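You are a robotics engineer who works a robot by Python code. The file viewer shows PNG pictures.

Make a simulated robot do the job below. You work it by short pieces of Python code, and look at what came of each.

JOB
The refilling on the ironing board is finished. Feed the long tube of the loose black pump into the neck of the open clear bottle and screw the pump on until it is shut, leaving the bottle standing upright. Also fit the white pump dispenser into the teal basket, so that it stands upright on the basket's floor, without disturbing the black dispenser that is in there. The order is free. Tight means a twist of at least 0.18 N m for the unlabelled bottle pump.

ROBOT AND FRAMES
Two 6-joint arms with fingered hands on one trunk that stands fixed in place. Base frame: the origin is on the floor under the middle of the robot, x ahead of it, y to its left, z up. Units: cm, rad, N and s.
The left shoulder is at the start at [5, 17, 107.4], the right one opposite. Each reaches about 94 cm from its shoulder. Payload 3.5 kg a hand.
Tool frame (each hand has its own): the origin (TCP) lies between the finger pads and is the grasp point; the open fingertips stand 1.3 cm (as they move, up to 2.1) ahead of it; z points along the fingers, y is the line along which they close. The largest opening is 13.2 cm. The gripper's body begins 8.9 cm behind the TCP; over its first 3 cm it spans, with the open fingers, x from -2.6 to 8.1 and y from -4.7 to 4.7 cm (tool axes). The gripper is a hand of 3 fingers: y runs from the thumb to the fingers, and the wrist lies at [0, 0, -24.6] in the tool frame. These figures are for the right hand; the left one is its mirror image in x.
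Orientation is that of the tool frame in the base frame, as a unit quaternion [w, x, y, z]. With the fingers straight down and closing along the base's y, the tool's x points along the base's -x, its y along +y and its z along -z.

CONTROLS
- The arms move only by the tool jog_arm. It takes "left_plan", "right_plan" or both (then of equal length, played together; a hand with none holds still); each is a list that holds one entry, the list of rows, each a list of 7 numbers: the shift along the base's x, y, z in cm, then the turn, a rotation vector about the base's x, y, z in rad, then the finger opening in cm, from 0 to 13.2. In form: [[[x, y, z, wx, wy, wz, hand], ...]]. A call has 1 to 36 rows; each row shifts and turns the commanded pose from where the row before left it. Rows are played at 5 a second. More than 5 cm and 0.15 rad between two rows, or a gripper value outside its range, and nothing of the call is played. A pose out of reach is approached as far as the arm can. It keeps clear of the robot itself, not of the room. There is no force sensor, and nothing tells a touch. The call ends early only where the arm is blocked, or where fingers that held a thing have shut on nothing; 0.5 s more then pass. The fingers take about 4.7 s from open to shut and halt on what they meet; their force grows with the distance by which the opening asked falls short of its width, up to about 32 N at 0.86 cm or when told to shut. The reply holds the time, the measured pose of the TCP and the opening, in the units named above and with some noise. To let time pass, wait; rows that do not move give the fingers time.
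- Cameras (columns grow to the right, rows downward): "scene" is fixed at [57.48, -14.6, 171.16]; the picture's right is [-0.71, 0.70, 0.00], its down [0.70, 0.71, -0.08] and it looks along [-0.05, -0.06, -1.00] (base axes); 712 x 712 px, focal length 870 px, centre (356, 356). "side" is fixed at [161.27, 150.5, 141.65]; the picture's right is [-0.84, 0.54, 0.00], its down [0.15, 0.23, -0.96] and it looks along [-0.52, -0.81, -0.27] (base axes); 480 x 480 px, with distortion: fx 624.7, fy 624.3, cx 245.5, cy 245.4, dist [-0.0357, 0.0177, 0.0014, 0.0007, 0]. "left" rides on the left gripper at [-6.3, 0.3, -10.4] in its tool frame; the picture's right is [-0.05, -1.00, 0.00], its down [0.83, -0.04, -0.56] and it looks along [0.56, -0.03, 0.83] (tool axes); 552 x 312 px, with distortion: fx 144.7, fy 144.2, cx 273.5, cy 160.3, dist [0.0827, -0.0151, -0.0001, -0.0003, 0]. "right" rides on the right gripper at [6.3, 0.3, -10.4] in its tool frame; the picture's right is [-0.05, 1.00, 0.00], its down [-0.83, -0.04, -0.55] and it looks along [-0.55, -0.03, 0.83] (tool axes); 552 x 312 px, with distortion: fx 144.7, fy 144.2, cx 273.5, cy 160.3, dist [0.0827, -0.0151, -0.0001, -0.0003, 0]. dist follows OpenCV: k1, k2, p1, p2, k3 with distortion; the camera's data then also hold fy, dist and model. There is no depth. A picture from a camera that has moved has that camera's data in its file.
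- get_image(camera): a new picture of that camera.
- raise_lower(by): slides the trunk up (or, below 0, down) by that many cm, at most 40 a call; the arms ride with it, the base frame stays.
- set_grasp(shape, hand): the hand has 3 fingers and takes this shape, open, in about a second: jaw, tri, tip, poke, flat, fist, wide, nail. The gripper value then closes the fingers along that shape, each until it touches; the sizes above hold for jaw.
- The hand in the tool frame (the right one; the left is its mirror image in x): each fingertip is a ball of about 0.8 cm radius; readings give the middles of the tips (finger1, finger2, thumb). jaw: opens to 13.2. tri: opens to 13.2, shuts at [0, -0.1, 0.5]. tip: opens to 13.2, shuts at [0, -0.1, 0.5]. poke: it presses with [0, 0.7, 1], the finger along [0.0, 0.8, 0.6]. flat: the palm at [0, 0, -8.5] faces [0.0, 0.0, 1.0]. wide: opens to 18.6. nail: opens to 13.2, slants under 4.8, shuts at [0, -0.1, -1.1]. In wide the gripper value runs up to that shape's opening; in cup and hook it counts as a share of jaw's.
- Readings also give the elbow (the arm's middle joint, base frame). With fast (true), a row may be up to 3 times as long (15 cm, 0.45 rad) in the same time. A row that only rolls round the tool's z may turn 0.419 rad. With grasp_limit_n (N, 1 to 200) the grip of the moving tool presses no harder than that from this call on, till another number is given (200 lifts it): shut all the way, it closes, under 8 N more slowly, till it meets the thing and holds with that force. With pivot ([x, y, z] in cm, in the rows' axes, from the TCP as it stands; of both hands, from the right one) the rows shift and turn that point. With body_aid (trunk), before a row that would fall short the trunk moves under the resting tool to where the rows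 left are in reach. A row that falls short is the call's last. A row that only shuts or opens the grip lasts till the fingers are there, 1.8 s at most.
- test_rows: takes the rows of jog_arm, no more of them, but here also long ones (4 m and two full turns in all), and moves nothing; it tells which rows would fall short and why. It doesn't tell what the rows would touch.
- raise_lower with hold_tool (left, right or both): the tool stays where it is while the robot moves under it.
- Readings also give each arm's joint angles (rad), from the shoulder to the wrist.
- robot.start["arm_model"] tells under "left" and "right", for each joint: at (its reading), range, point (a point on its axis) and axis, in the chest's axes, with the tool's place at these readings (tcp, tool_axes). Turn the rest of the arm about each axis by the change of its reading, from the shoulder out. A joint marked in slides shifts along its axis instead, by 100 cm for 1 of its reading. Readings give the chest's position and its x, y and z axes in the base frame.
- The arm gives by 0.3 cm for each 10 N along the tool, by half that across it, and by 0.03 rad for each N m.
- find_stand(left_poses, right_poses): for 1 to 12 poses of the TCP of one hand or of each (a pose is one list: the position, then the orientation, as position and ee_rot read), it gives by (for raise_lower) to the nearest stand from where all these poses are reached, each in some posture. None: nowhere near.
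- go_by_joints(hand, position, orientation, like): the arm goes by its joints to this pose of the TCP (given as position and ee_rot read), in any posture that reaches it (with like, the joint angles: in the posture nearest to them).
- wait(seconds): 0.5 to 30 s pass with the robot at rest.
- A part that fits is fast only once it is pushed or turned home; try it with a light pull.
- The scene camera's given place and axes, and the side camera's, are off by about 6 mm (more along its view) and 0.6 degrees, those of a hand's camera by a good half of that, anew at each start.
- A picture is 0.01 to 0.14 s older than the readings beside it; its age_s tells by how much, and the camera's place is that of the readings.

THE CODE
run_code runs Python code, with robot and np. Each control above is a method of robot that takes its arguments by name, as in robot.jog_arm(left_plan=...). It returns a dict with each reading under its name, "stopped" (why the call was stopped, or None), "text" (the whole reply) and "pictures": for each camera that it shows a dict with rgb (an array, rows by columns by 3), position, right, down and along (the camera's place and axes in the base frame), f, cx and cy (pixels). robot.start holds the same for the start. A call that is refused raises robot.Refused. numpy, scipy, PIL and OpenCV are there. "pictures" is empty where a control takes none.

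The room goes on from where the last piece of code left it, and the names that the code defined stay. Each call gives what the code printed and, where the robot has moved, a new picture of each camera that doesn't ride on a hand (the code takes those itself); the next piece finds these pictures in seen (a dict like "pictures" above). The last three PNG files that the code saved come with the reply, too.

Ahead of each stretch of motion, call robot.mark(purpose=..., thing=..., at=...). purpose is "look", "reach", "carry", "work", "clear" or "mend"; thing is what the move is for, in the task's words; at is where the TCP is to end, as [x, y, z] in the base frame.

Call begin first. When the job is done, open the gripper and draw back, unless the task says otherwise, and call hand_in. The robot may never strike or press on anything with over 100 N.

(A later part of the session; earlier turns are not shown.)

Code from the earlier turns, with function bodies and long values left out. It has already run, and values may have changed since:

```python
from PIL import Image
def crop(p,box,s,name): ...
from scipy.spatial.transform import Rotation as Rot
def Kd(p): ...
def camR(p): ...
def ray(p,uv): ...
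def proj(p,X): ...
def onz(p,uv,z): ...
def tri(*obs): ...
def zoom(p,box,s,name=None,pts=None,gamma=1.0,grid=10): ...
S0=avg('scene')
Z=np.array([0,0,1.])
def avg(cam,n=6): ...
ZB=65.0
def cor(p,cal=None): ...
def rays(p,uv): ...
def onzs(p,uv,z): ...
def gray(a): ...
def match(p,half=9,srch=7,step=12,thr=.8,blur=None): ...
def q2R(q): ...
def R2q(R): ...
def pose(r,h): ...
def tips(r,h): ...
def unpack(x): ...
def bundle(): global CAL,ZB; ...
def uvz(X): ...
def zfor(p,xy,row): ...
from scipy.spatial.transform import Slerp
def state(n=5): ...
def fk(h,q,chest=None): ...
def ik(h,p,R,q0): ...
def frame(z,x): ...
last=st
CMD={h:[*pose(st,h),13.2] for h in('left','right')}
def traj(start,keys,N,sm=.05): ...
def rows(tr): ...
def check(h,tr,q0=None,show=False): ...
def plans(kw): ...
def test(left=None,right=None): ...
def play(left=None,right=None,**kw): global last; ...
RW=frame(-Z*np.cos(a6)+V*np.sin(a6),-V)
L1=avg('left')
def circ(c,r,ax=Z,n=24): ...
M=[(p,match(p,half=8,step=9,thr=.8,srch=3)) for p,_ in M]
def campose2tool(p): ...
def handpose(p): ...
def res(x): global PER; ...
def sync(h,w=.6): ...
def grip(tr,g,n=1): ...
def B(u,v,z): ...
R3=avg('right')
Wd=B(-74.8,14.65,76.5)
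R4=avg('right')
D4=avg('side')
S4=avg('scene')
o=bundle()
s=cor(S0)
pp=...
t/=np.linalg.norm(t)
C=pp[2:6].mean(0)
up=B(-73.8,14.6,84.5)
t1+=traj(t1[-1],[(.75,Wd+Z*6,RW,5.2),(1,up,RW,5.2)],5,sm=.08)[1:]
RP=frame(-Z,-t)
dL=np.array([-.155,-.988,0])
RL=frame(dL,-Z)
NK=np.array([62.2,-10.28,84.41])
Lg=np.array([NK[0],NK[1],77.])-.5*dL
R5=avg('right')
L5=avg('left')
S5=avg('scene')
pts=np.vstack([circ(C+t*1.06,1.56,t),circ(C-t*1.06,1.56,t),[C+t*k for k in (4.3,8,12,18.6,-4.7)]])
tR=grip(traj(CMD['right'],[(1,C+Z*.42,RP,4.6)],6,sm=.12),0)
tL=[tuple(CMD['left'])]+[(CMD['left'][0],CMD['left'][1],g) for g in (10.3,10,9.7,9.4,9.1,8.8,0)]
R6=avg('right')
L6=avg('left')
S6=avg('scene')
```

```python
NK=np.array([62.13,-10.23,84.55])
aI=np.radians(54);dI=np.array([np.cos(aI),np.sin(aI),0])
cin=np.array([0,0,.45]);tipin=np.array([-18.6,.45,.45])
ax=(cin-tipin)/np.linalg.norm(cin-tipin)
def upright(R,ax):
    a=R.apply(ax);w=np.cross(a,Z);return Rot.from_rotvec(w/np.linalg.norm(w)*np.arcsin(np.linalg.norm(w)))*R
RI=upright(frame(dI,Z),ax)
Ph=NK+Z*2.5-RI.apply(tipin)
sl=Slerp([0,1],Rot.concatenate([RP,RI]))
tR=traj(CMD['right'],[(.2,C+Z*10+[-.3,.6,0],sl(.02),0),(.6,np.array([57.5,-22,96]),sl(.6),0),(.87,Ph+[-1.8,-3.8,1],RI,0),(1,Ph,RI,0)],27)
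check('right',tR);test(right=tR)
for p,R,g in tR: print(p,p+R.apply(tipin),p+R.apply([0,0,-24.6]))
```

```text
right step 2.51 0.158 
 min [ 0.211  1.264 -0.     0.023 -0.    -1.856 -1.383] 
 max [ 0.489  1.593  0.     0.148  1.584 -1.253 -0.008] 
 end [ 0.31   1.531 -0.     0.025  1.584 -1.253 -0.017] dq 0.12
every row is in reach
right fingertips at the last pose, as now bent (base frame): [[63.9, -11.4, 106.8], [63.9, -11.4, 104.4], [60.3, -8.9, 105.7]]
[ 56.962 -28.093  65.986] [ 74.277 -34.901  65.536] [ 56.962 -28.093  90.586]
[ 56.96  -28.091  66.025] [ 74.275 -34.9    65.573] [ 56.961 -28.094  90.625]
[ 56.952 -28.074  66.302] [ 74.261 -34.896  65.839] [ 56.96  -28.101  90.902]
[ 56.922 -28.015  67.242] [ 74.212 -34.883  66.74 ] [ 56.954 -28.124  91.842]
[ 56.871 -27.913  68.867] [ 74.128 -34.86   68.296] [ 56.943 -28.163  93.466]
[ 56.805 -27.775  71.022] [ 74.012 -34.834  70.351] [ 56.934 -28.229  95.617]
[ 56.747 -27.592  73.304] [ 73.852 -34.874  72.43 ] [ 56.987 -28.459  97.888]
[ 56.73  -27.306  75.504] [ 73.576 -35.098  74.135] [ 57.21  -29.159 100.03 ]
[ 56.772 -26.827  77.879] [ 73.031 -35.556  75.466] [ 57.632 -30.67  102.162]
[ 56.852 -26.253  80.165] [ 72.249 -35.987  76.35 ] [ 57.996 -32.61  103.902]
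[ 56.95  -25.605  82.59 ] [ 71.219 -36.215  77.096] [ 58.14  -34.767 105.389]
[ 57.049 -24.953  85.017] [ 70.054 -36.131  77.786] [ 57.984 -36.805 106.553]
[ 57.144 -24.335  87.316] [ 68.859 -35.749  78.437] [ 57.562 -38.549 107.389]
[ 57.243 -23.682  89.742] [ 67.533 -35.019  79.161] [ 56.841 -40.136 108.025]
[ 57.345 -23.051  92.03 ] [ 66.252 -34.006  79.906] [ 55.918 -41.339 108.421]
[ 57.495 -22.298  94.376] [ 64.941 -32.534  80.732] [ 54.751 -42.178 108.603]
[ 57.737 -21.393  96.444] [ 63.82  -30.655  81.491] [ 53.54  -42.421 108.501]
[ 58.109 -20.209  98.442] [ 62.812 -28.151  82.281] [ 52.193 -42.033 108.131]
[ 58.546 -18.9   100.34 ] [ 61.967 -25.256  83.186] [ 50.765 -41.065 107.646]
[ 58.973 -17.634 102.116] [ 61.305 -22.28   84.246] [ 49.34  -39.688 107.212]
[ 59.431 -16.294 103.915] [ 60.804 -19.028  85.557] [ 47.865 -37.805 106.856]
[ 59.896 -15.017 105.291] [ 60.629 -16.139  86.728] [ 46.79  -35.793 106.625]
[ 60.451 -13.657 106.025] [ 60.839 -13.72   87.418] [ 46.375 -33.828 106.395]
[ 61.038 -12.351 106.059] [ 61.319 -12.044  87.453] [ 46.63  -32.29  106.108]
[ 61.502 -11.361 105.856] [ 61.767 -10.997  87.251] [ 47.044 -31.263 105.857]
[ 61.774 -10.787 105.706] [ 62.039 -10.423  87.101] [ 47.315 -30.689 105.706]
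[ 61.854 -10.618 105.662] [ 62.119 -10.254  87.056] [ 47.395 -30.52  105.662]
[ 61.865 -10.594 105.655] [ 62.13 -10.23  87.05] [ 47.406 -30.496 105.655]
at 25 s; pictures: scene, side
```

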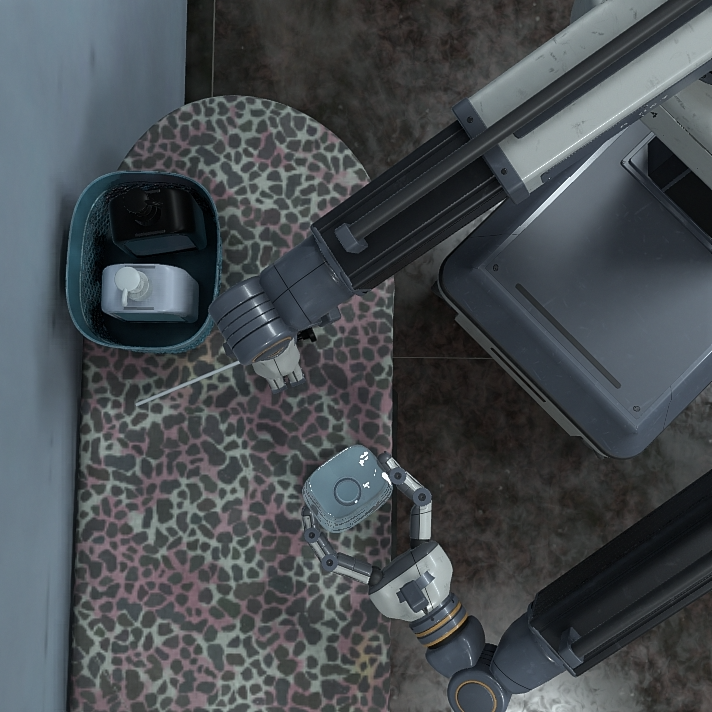

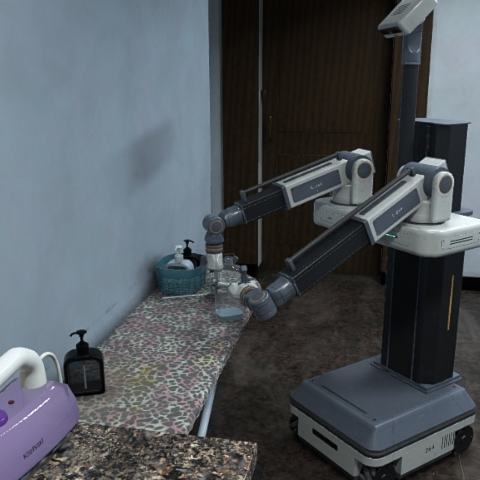

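```python
tR=traj(CMD['right'],[(.19,C+Z*10.5+[-.3,.6,0],sl(.02),0),(.6,np.array([57.5,-21.5,97.5]),sl(.6),0),(.88,Ph+[-1.6,-3.4,1],RI,0),(1,Ph,RI,0)],29)
check('right',tR)
robot.mark(purpose='carry',thing='loose black pump',at=[float(x) for x in Ph])
play(right=tR)
R7=avg('right');L7=avg('left');D7=avg('side');S7=avg('scene')
p,R=pose(last,'right');pts=np.vstack([circ(NK,1.38),p+R.apply(tipin),p+R.apply(cin),p+R.apply(cin+ax*4.7)])
zoom(R7,(190,70,360,290),5,'a.png',grid=10,gamma=.6,pts=proj(cor(R7),pts))
zoom(D7,(190,165,280,285),9,'b.png',grid=10,gamma=.6,pts=proj(cor(D7),pts[-3:]))
zoom(S7,(290,420,420,550),8,'c.png',grid=10,gamma=.7,pts=proj(cor(S7),pts[-3:]))
```

```text
right step 2.44 0.144 
 min [ 0.211  1.264 -0.     0.023 -0.    -1.868 -1.383] 
 max [ 0.481  1.617  0.     0.147  1.584 -1.253 -0.009] 
 end [ 0.31   1.531  0.     0.025  1.584 -1.253 -0.017] dq 0.11
t 30.9 stopped None chest [0.15, -0.03, 107.33]
right [ 61.99 -10.53 105.57] err [ 0.125  0.064 -0.085] [-0.001 -0.002  0.006] open 2.44 [[1.26, 2.16, 0.49], [-1.21, 1.74, 0.53], [-0.01, -1.99, 0.44]] [0.309, 1.536, 0.0, 0.026, 1.583, -1.255, -0.016]
at 31 s; pictures: scene, side, a.png, b.png, c.png
```

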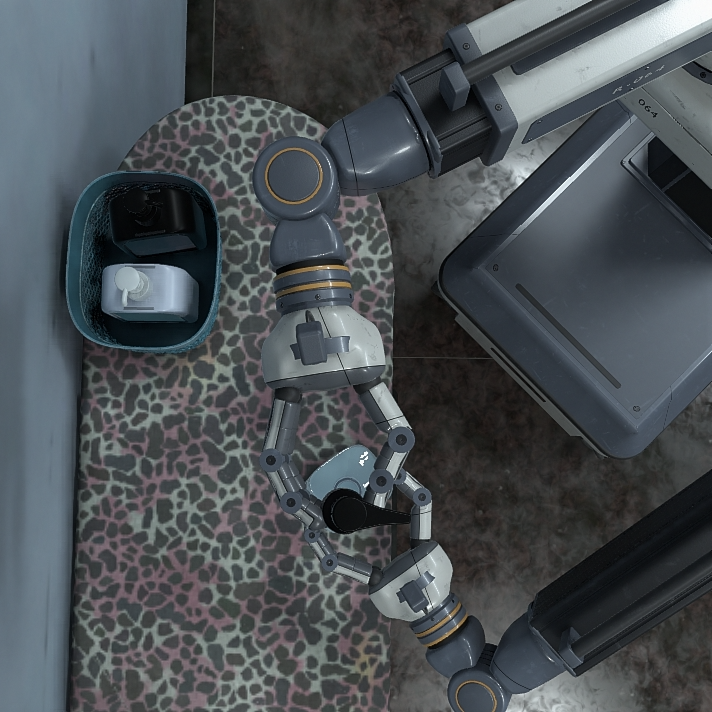

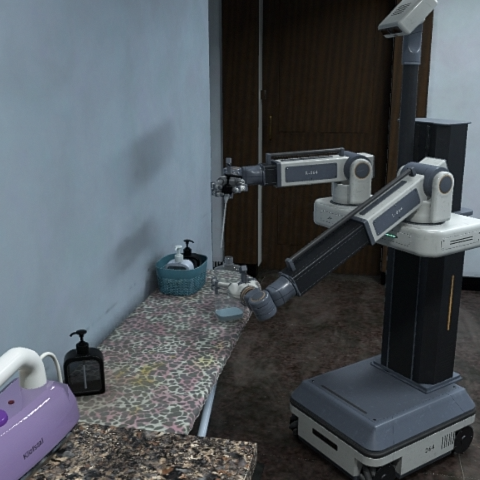

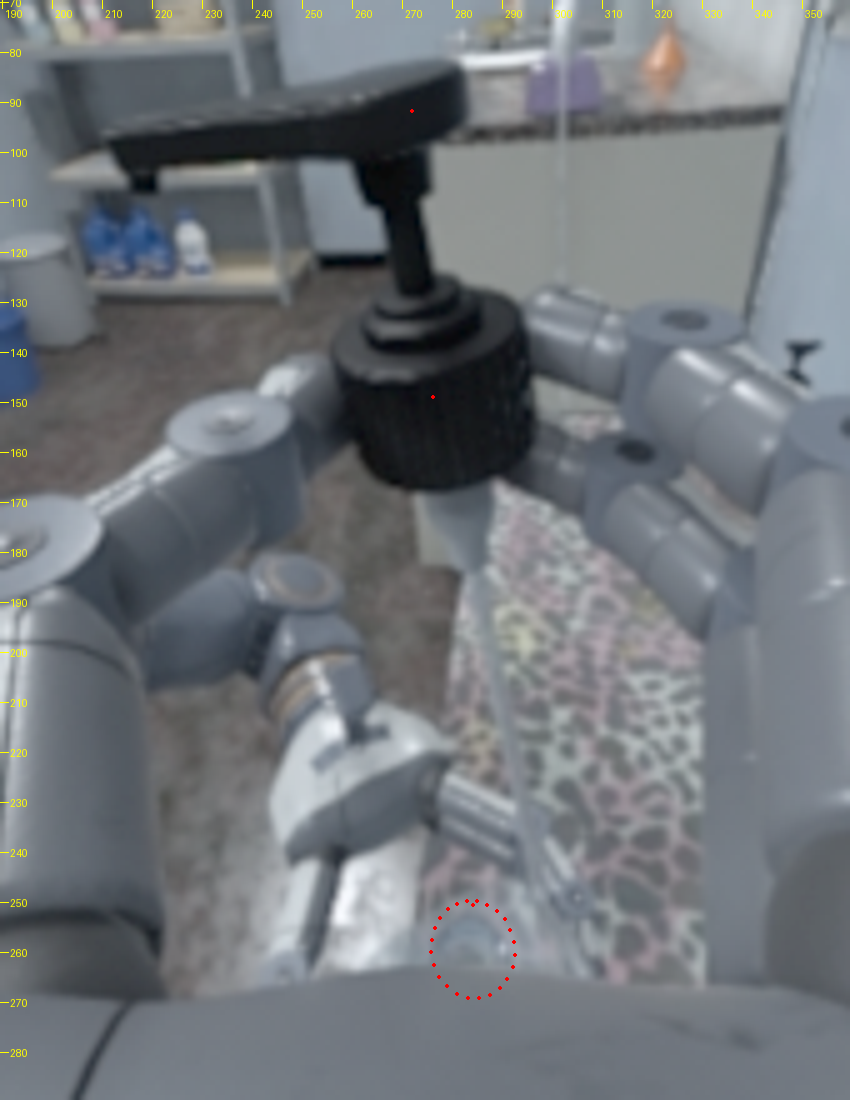

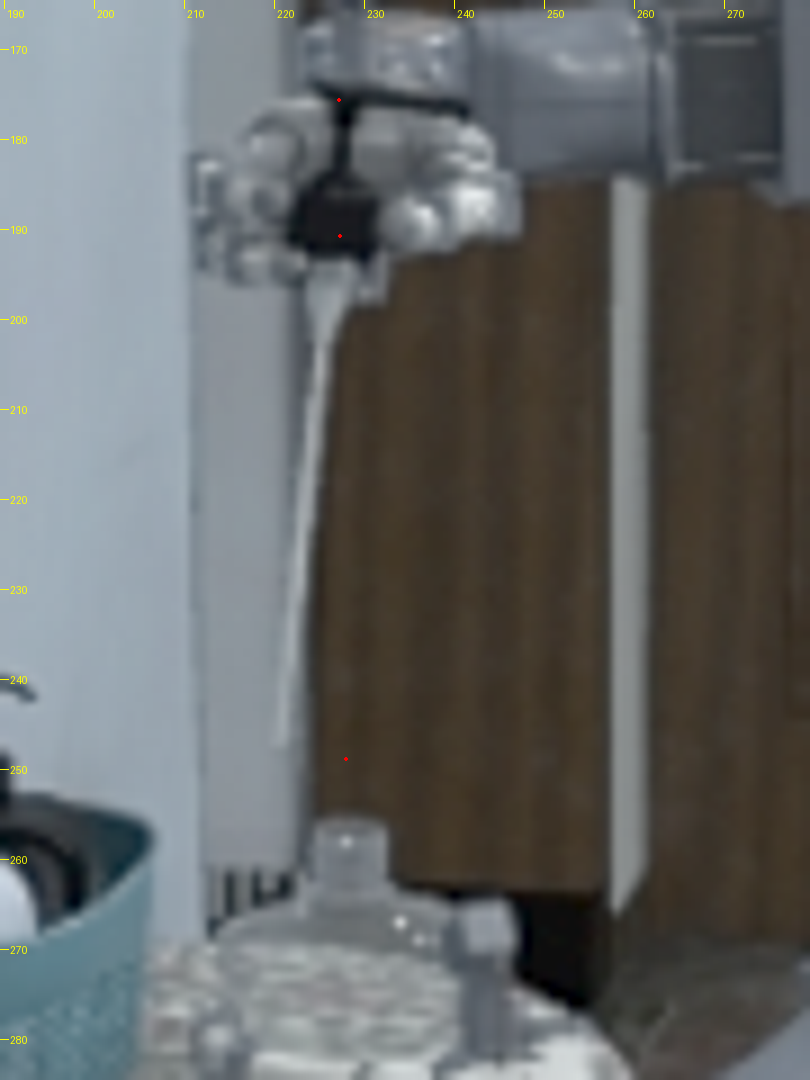

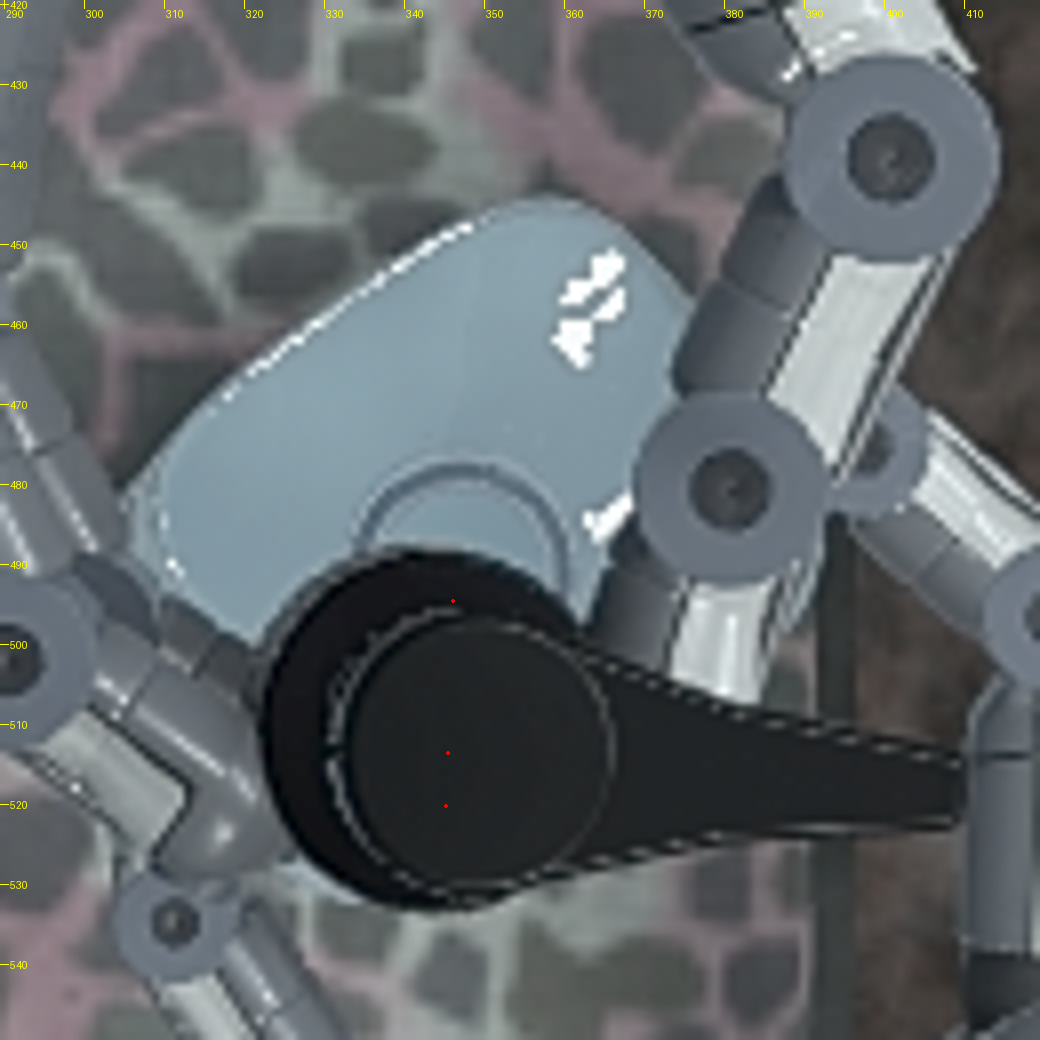

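```python
R7b=avg('right',10);D7b=avg('side',10)
print(np.abs(R7b['rgb'].astype(float)-R7['rgb'])[80:260,200:320].mean())
a=zoom(R7b,(260,170,320,270),11,grid=10,gamma=1.2);a.save('a.png')
s,d,r_=cor(S7),cor(D7),cor(R7)
print('head',tri((s,(349.3,513.3)),(d,(228,174.2))))
print('collar',tri((s,(343.5,510.5)),(d,(226.5,189.3)),(r_,(276.5,147))))
print('cone',tri((d,(225.3,203.3)),(r_,(283.8,182.5))))
print('tip',tri((d,(220.8,247.3)),(r_,(295.5,248))))
print('neck',tri((s,(347,491)),(d,(228.3,256.3))),tri((s,(347,491)),(cor(L6),(281.5,23.5))))
```

```text
2.023533950617284
head (array([ 61.734, -10.362, 110.612]), [0.06, 0.06])
collar (array([ 62.193, -10.483, 105.94 ]), [0.03, 0.12, 0.09])
cone (array([ 62.63 , -10.684, 101.576]), [0.07, 0.07])
tip (array([ 63.982, -11.285,  87.481]), [0.21, 0.21])
neck (array([ 62.122, -10.252,  84.477]), [0.01, 0.01]) (array([ 62.076, -10.252,  84.685]), [0.03, 0.03])
at 31 s; pictures: a.png
```

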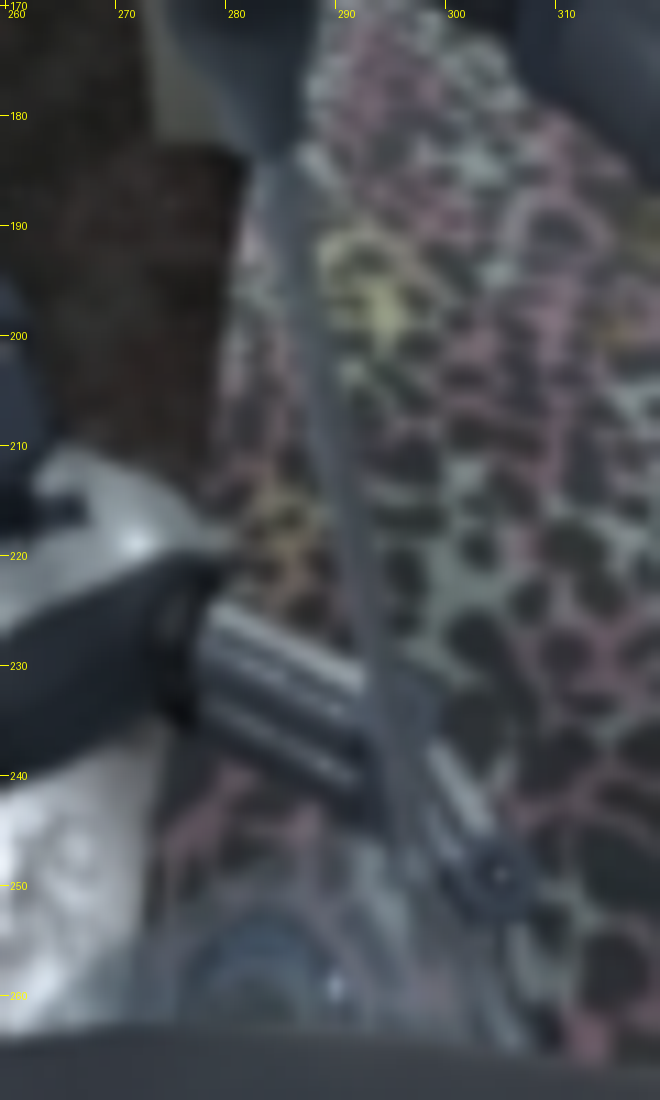

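```python
NK=np.array([62.11,-10.25,84.55])
sync('right',.5)
def inhand(col,tip):
    global cin,tipin,ax
    p,R,_=CMD['right'];cin=R.inv().apply(np.array(col)-p);tipin=R.inv().apply(np.array(tip)-p);ax=(cin-tipin)/np.linalg.norm(cin-tipin);print(cin,tipin,ax)
inhand([62.19,-10.5,105.95],[64.03,-11.2,87.47])
RI=upright(CMD['right'][1],ax);P1=NK+Z*.6-RI.apply(tipin)
robot.mark(purpose='carry',thing='long tube of the black pump, to the neck of the clear bottle',at=[float(x) for x in P1])
tR=traj(CMD['right'],[(.65,P1+Z*1.1,RI,0),(1,P1,RI,0)],5,sm=.1)
play(right=tR)
def look():
    global Rn,Ln,Dn,Sn
    Rn=avg('right');Ln=avg('left');Dn=avg('side');Sn=avg('scene')
look()
p,R=pose(last,'right');pts=np.vstack([circ(NK,1.38),p+R.apply(tipin),p+R.apply(cin),p+R.apply(cin+ax*4.7)])
def side_by(ims,name):
    h=max(i.height for i in ims);o=Image.new('RGB',(sum(i.width for i in ims),h));x=0
    for i in ims:o.paste(i,(x,0));x+=i.width
    o.save(name)
side_by([zoom(Rn,(200,70,340,280),5,gamma=.7),zoom(Dn,(200,165,260,275),9,gamma=.6,pts=proj(cor(Dn),pts[-3:]))],'a.png')
zoom(Ln,(220,0,340,110),8,'b.png',gamma=1)
zoom(Sn,(290,420,420,550),6,'c.png',grid=10,gamma=.7,pts=proj(cor(Sn),pts[-3:]))
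```

```text
[0.341 0.168 0.204] [-18.09    2.497   0.712] [ 0.992 -0.125 -0.027]
t 32.4 stopped None chest [0.15, -0.03, 107.33]
right [ 61.9  -10.4  103.47] err [ 0.084 -0.1    0.047] [0.001 0.001 0.001] open 2.44 [[1.26, 2.16, 0.49], [-1.21, 1.74, 0.53], [-0.01, -1.99, 0.44]] [0.304, 1.503, 0.0, 0.024, 1.566, -1.25, 0.065]
at 32 s; pictures: scene, side, a.png, b.png, c.png
```

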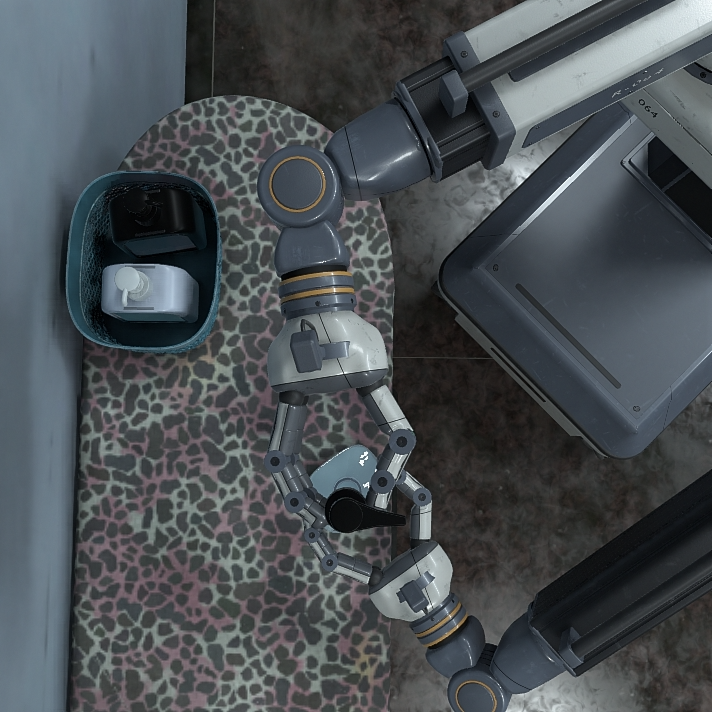

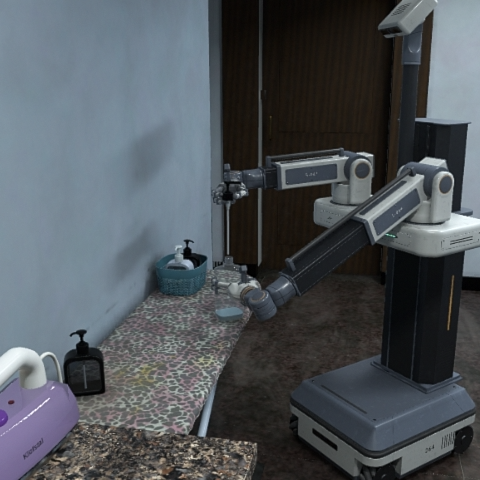

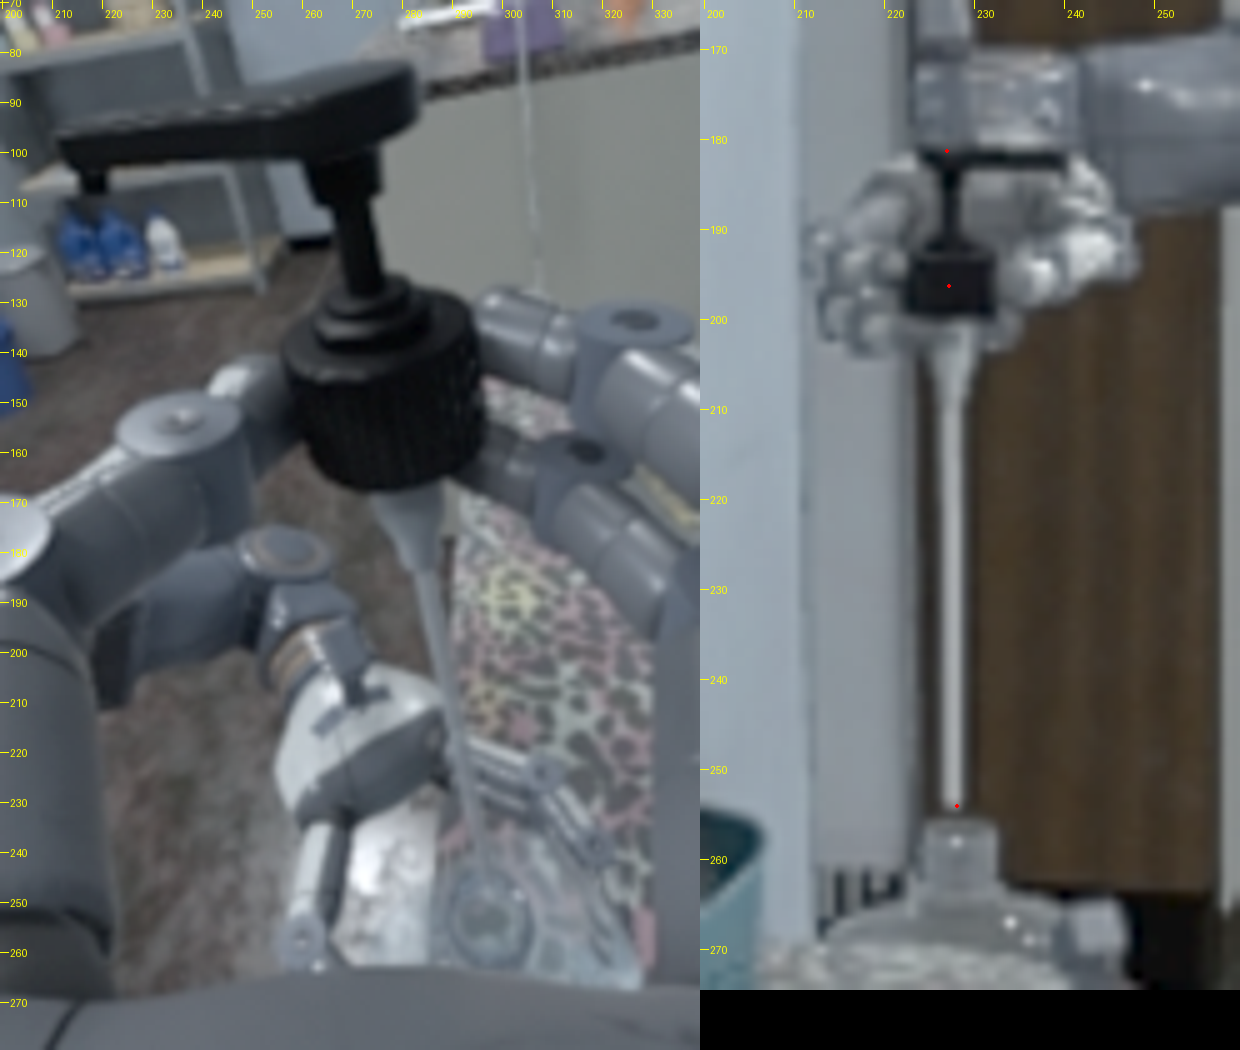

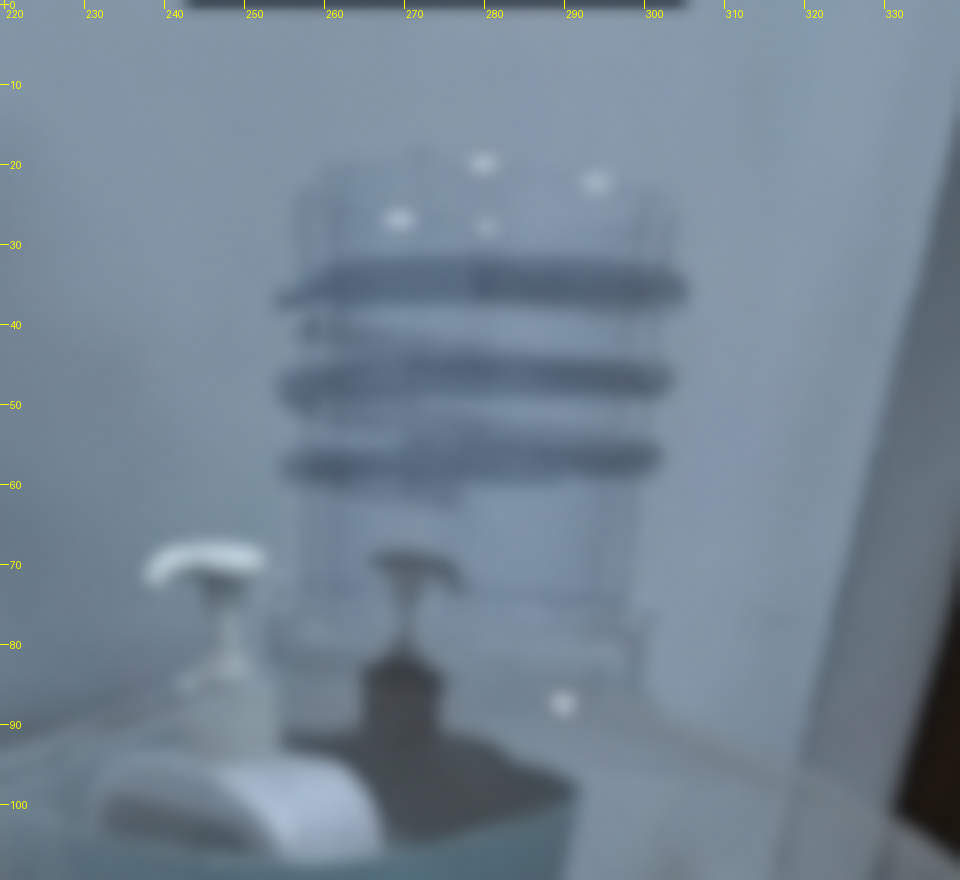

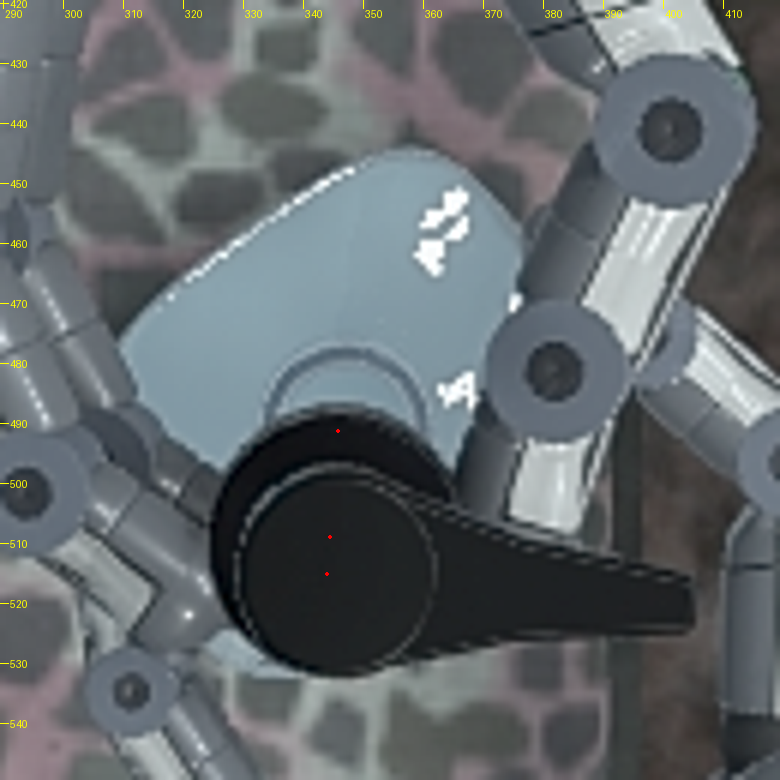

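```python
P2=NK+Z*(1.06+.5)-RI.apply(cin)
robot.mark(purpose='work',thing='feed the long tube of the black pump into the clear bottle',at=[float(x) for x in P2])
tR=traj(CMD['right'],[(.25,P1-Z*2.2,RI,0),(.8,P2+Z*2,RI,0),(1,P2,RI,0)],17,sm=.06)
check('right',tR);play(right=tR);look()
def show():
    p,R=pose(last,'right');pts=np.array([NK+Z*k for k in (-15,0,1.56,6.26)])
    side_by([zoom(Rn,(200,70,340,280),5,gamma=.7),zoom(Dn,(200,220,260,330),9,gamma=.6,pts=proj(cor(Dn),pts))],'a.png')
    zoom(Ln,(200,0,360,260),4.5,'b.png',gamma=.9)
    zoom(Sn,(290,430,410,550),8,'c.png',grid=10,gamma=.5,pts=proj(cor(Sn),pts[1:]))
show()
```

```text
right step 1.89 0.0 
 min [ 0.305  1.13  -0.     0.025  1.567 -1.271 -0.328] 
 max [ 0.305  1.496  0.     0.071  1.685 -1.25   0.056] 
 end [ 0.305  1.13  -0.     0.071  1.685 -1.271 -0.328] dq 0.04
t 35.8 stopped None chest [0.13, -0.03, 107.35]
right [ 61.95 -10.37  86.13] err [ 0.134 -0.07   0.332] [ 0.003 -0.006 -0.001] open 2.43 [[1.26, 2.16, 0.49], [-1.19, 1.83, 0.51], [-0.01, -1.99, 0.44]] [0.304, 1.138, 0.0, 0.07, 1.688, -1.271, -0.325]
at 36 s; pictures: scene, side, a.png, b.png, c.png
```

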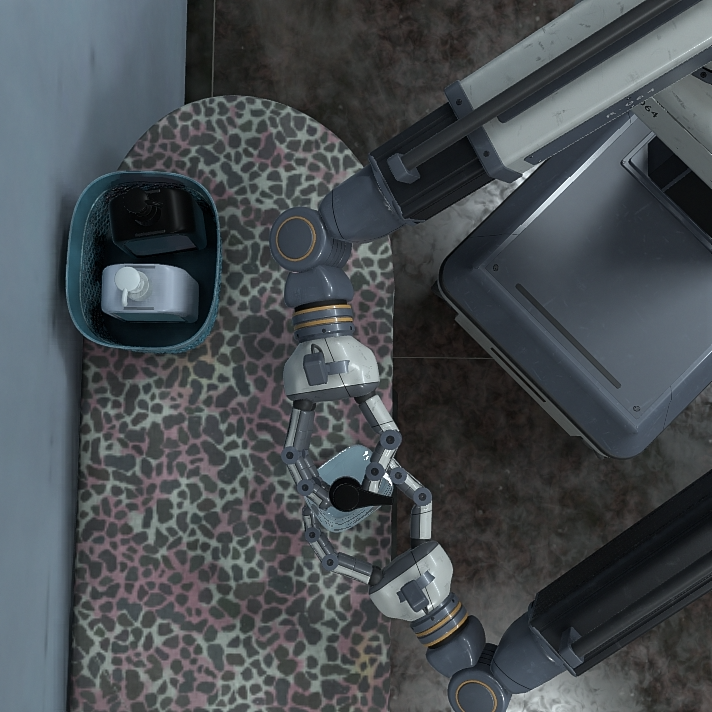

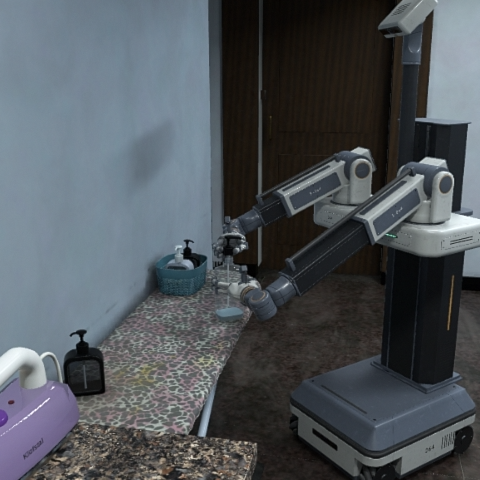

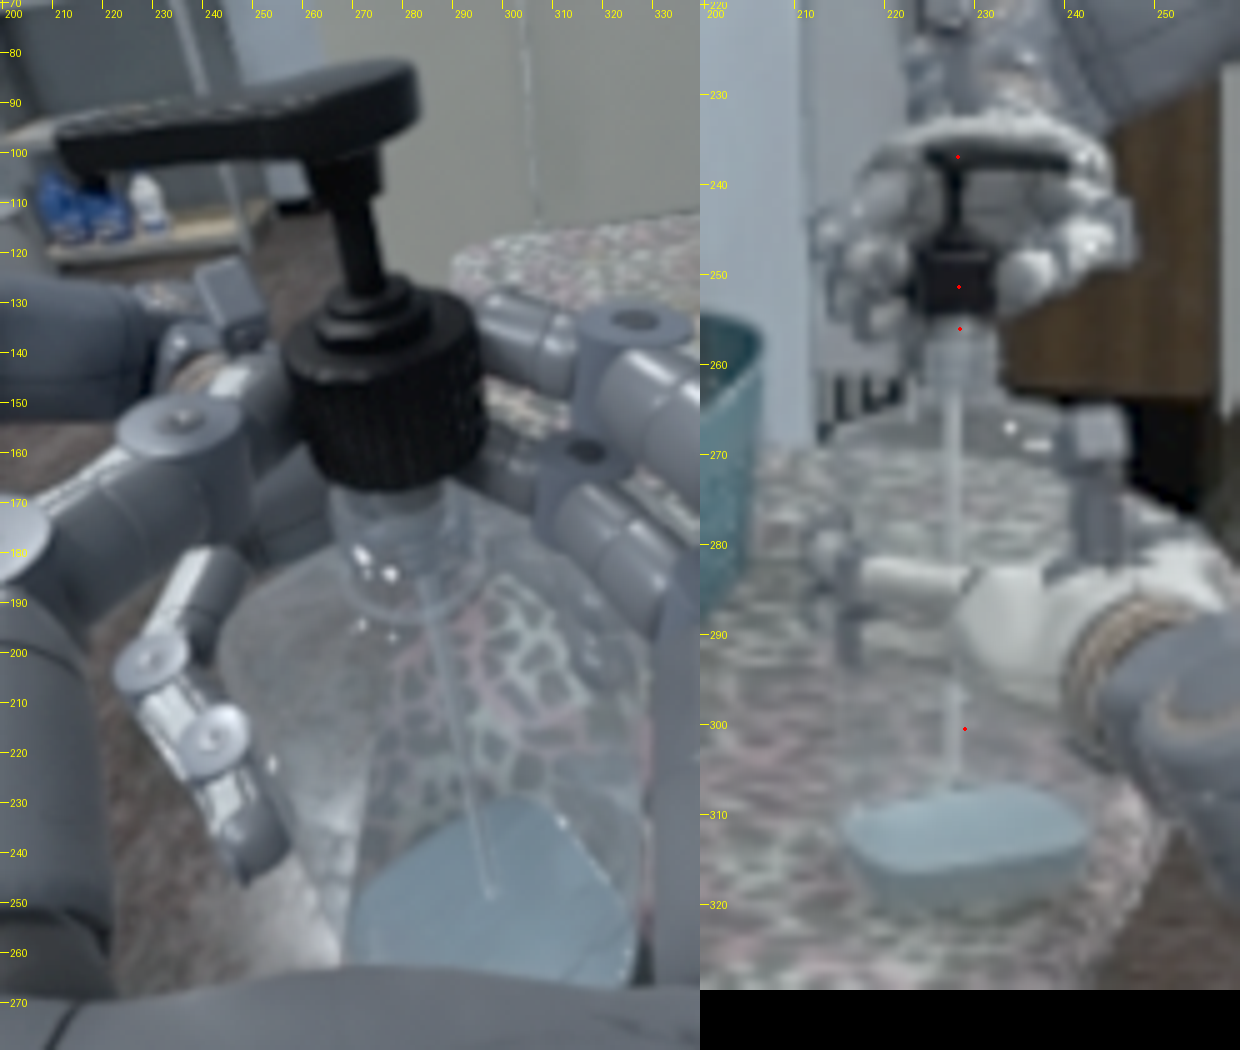

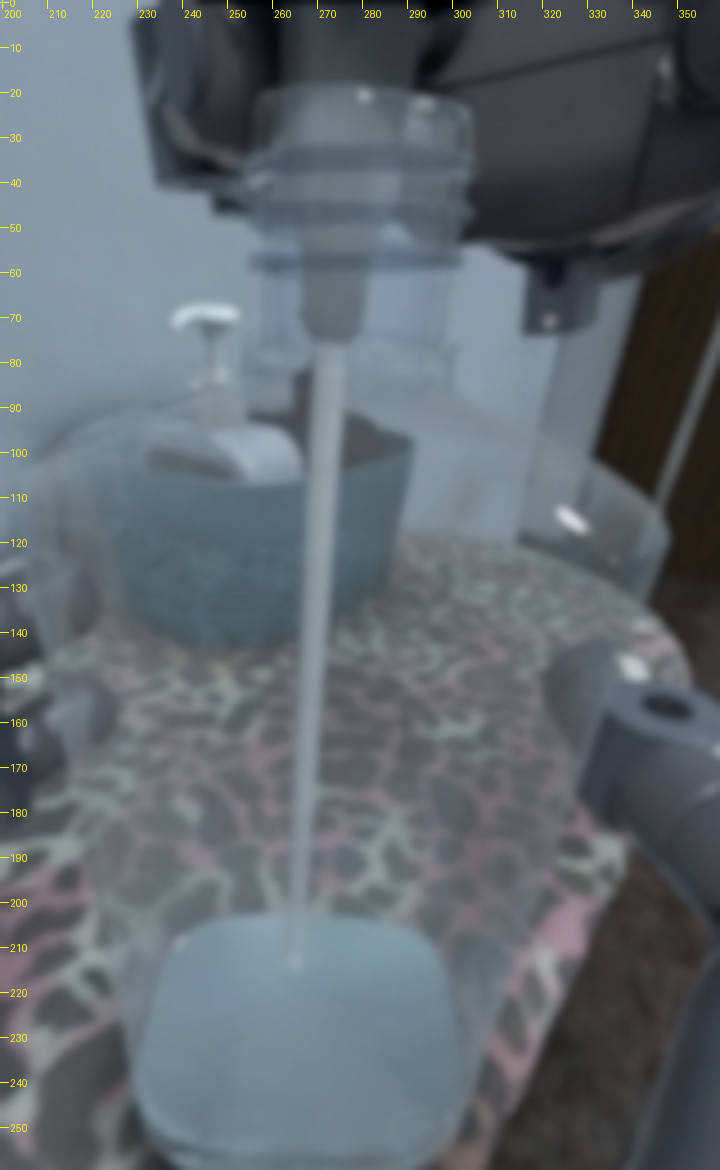

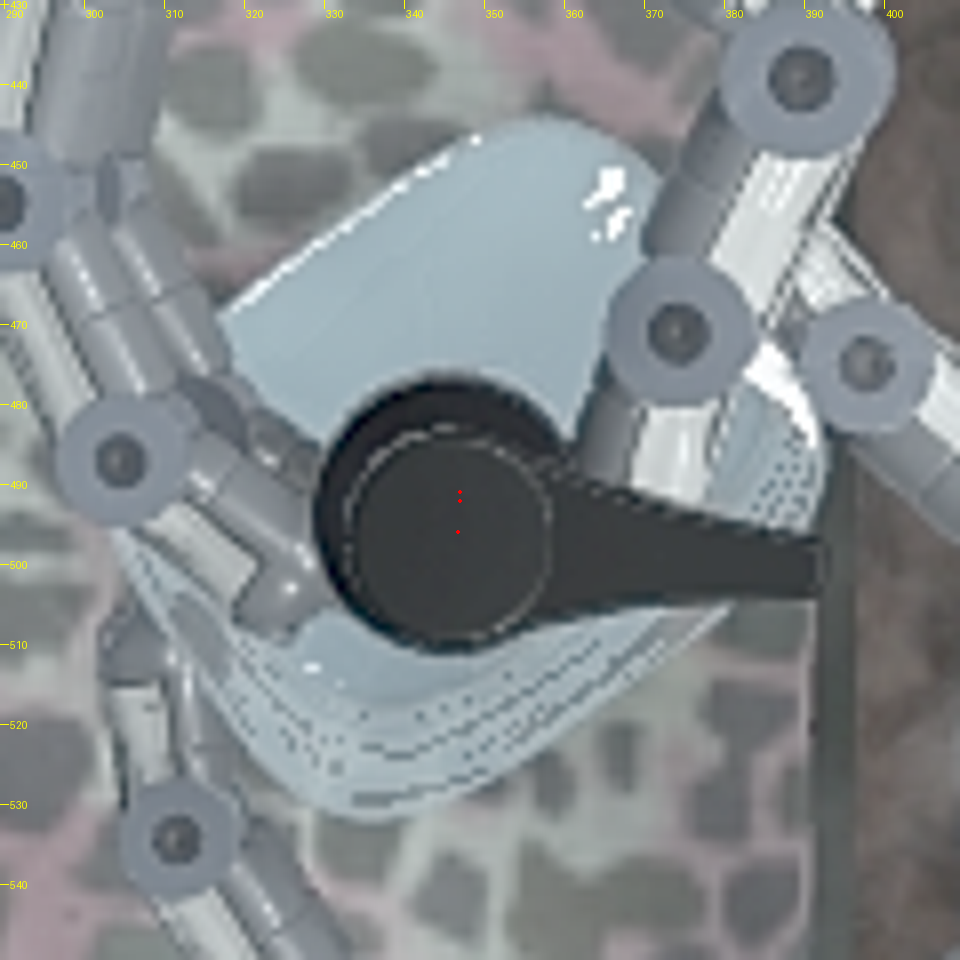

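```python
p0=CMD['right'][0].copy();P3=p0+[-.18,.09,-1.0]
robot.mark(purpose='work',thing='seat the black pump on the neck of the clear bottle',at=[float(x) for x in P3])
play(right=[tuple(CMD['right'])]+[(p0+np.array(k),RI,0) for k in ([-.12,.06,-.15],[-.18,.09,-.45],[-.18,.09,-.75],[-.18,.09,-1.0])]);look();show()
```

```text
t 36.9 stopped None chest [0.02, -0.02, 107.35]
right [ 61.79 -10.25  85.12] err [ 0.154 -0.04   0.322] [ 0.004  0.003 -0.004] open 2.49 [[1.26, 2.16, 0.49], [-1.22, 2.08, 0.46], [-0.01, -1.99, 0.44]] [0.302, 1.117, 0.0, 0.073, 1.695, -1.269, -0.34]
at 37 s; pictures: scene, side, a.png, b.png, c.png
```

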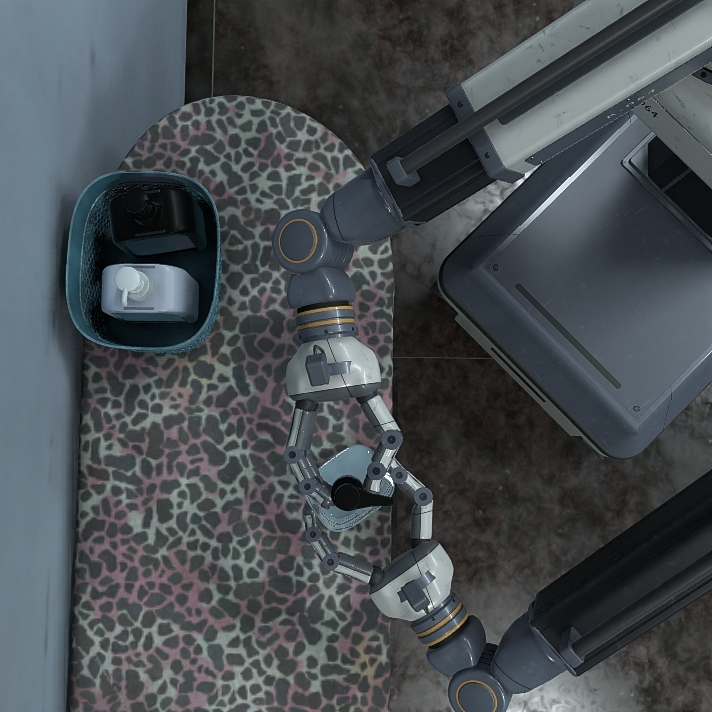

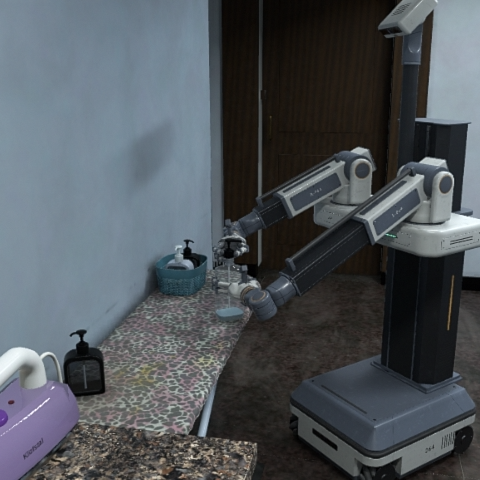

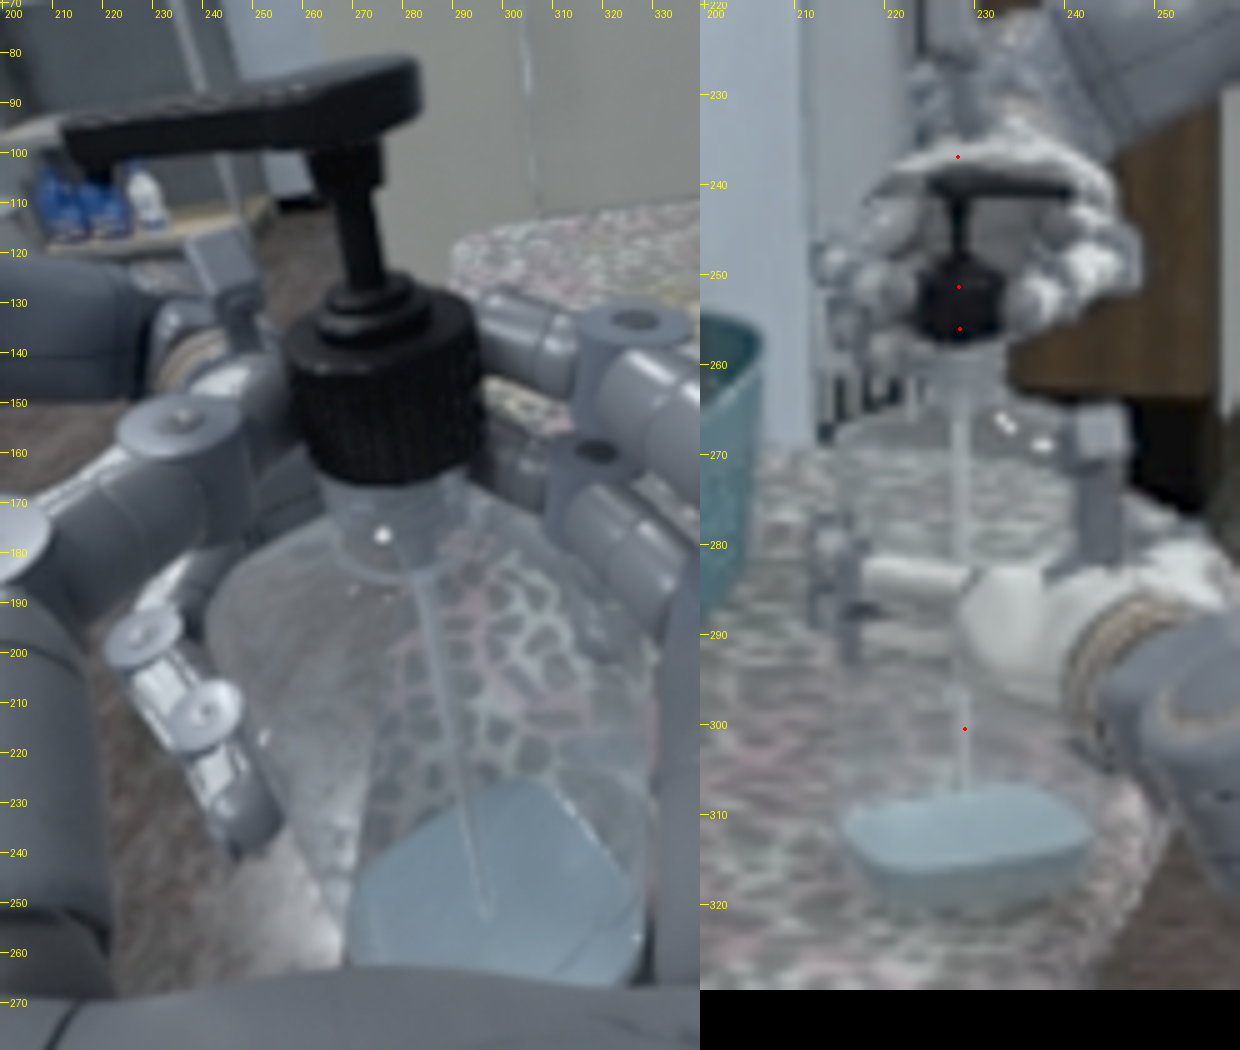

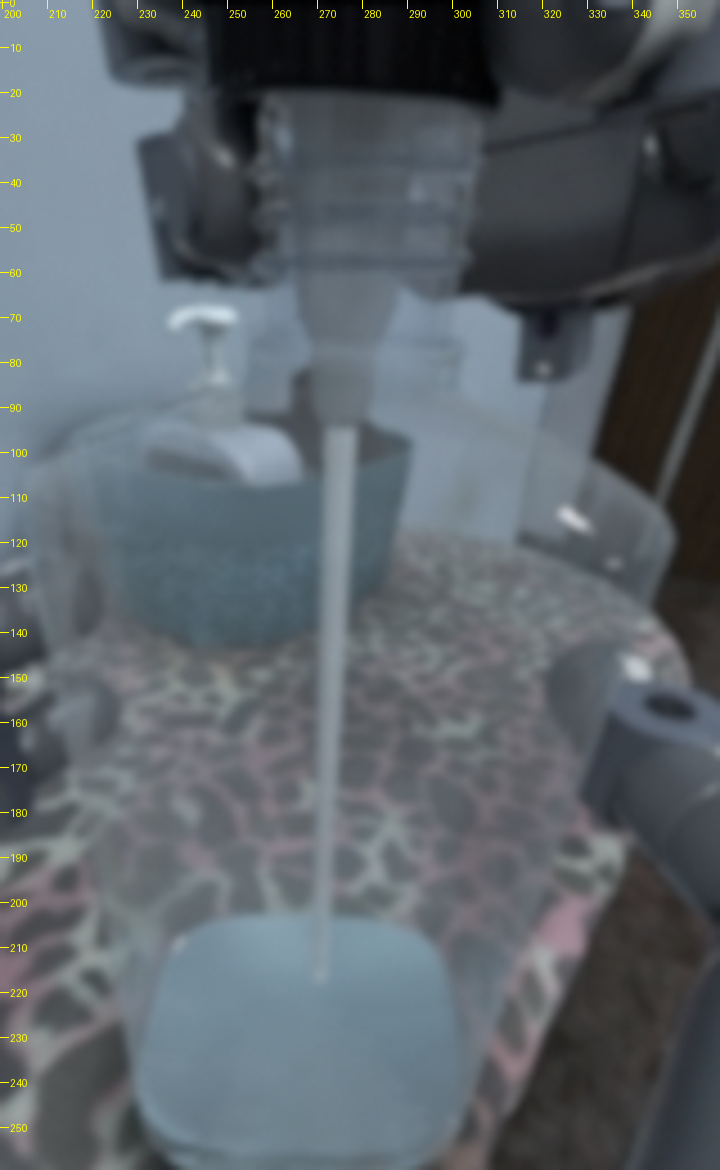

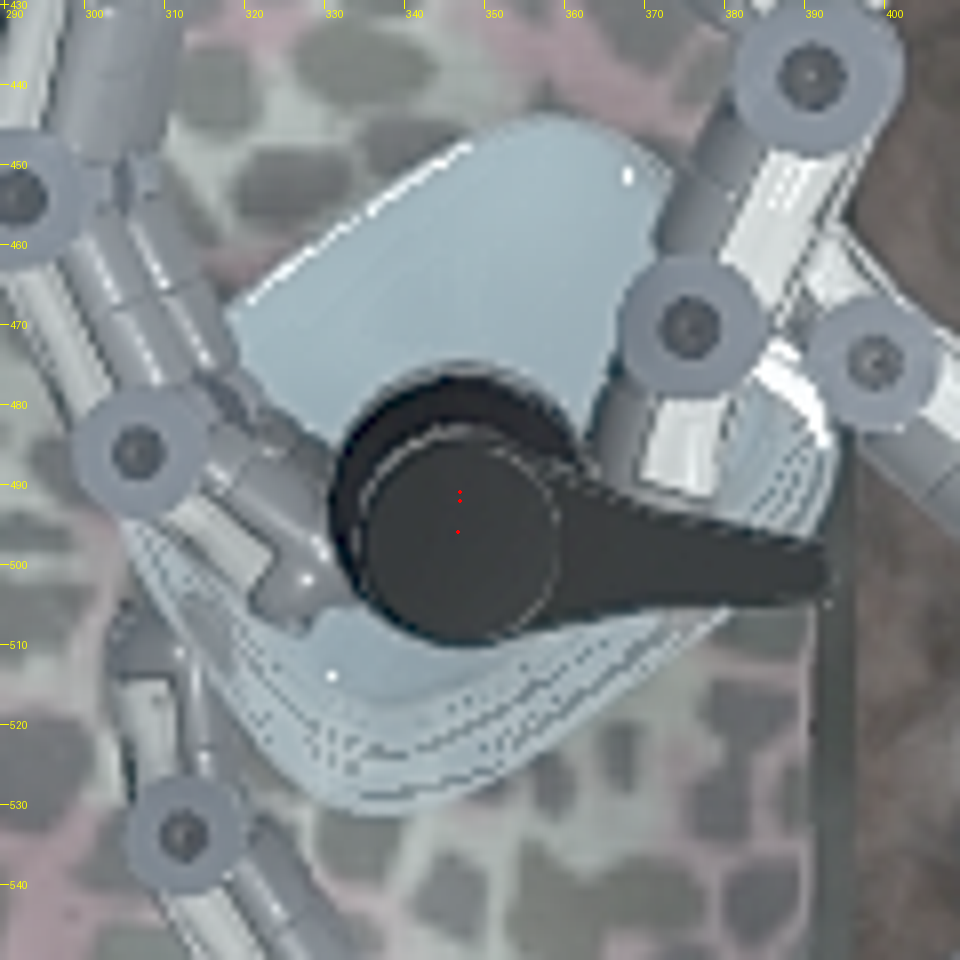

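```python
robot.mark(purpose='clear',thing='black pump, resting on the neck',at=[float(x) for x in P3])
play(right=grip([tuple(CMD['right'])],3.7));look();show()
```

```text
t 38.1 stopped None chest [0.06, -0.02, 107.34]
right [ 61.69 -10.18  84.76] err [ 0.054  0.03  -0.038] [ 0.004  0.004 -0.003] open 3.71 [[1.26, 2.67, 0.65], [-1.21, 2.66, 0.48], [-0.01, -2.74, 0.41]] [0.302, 1.112, 0.0, 0.072, 1.695, -1.269, -0.344]
at 38 s; pictures: scene, side, a.png, b.png, c.png
```

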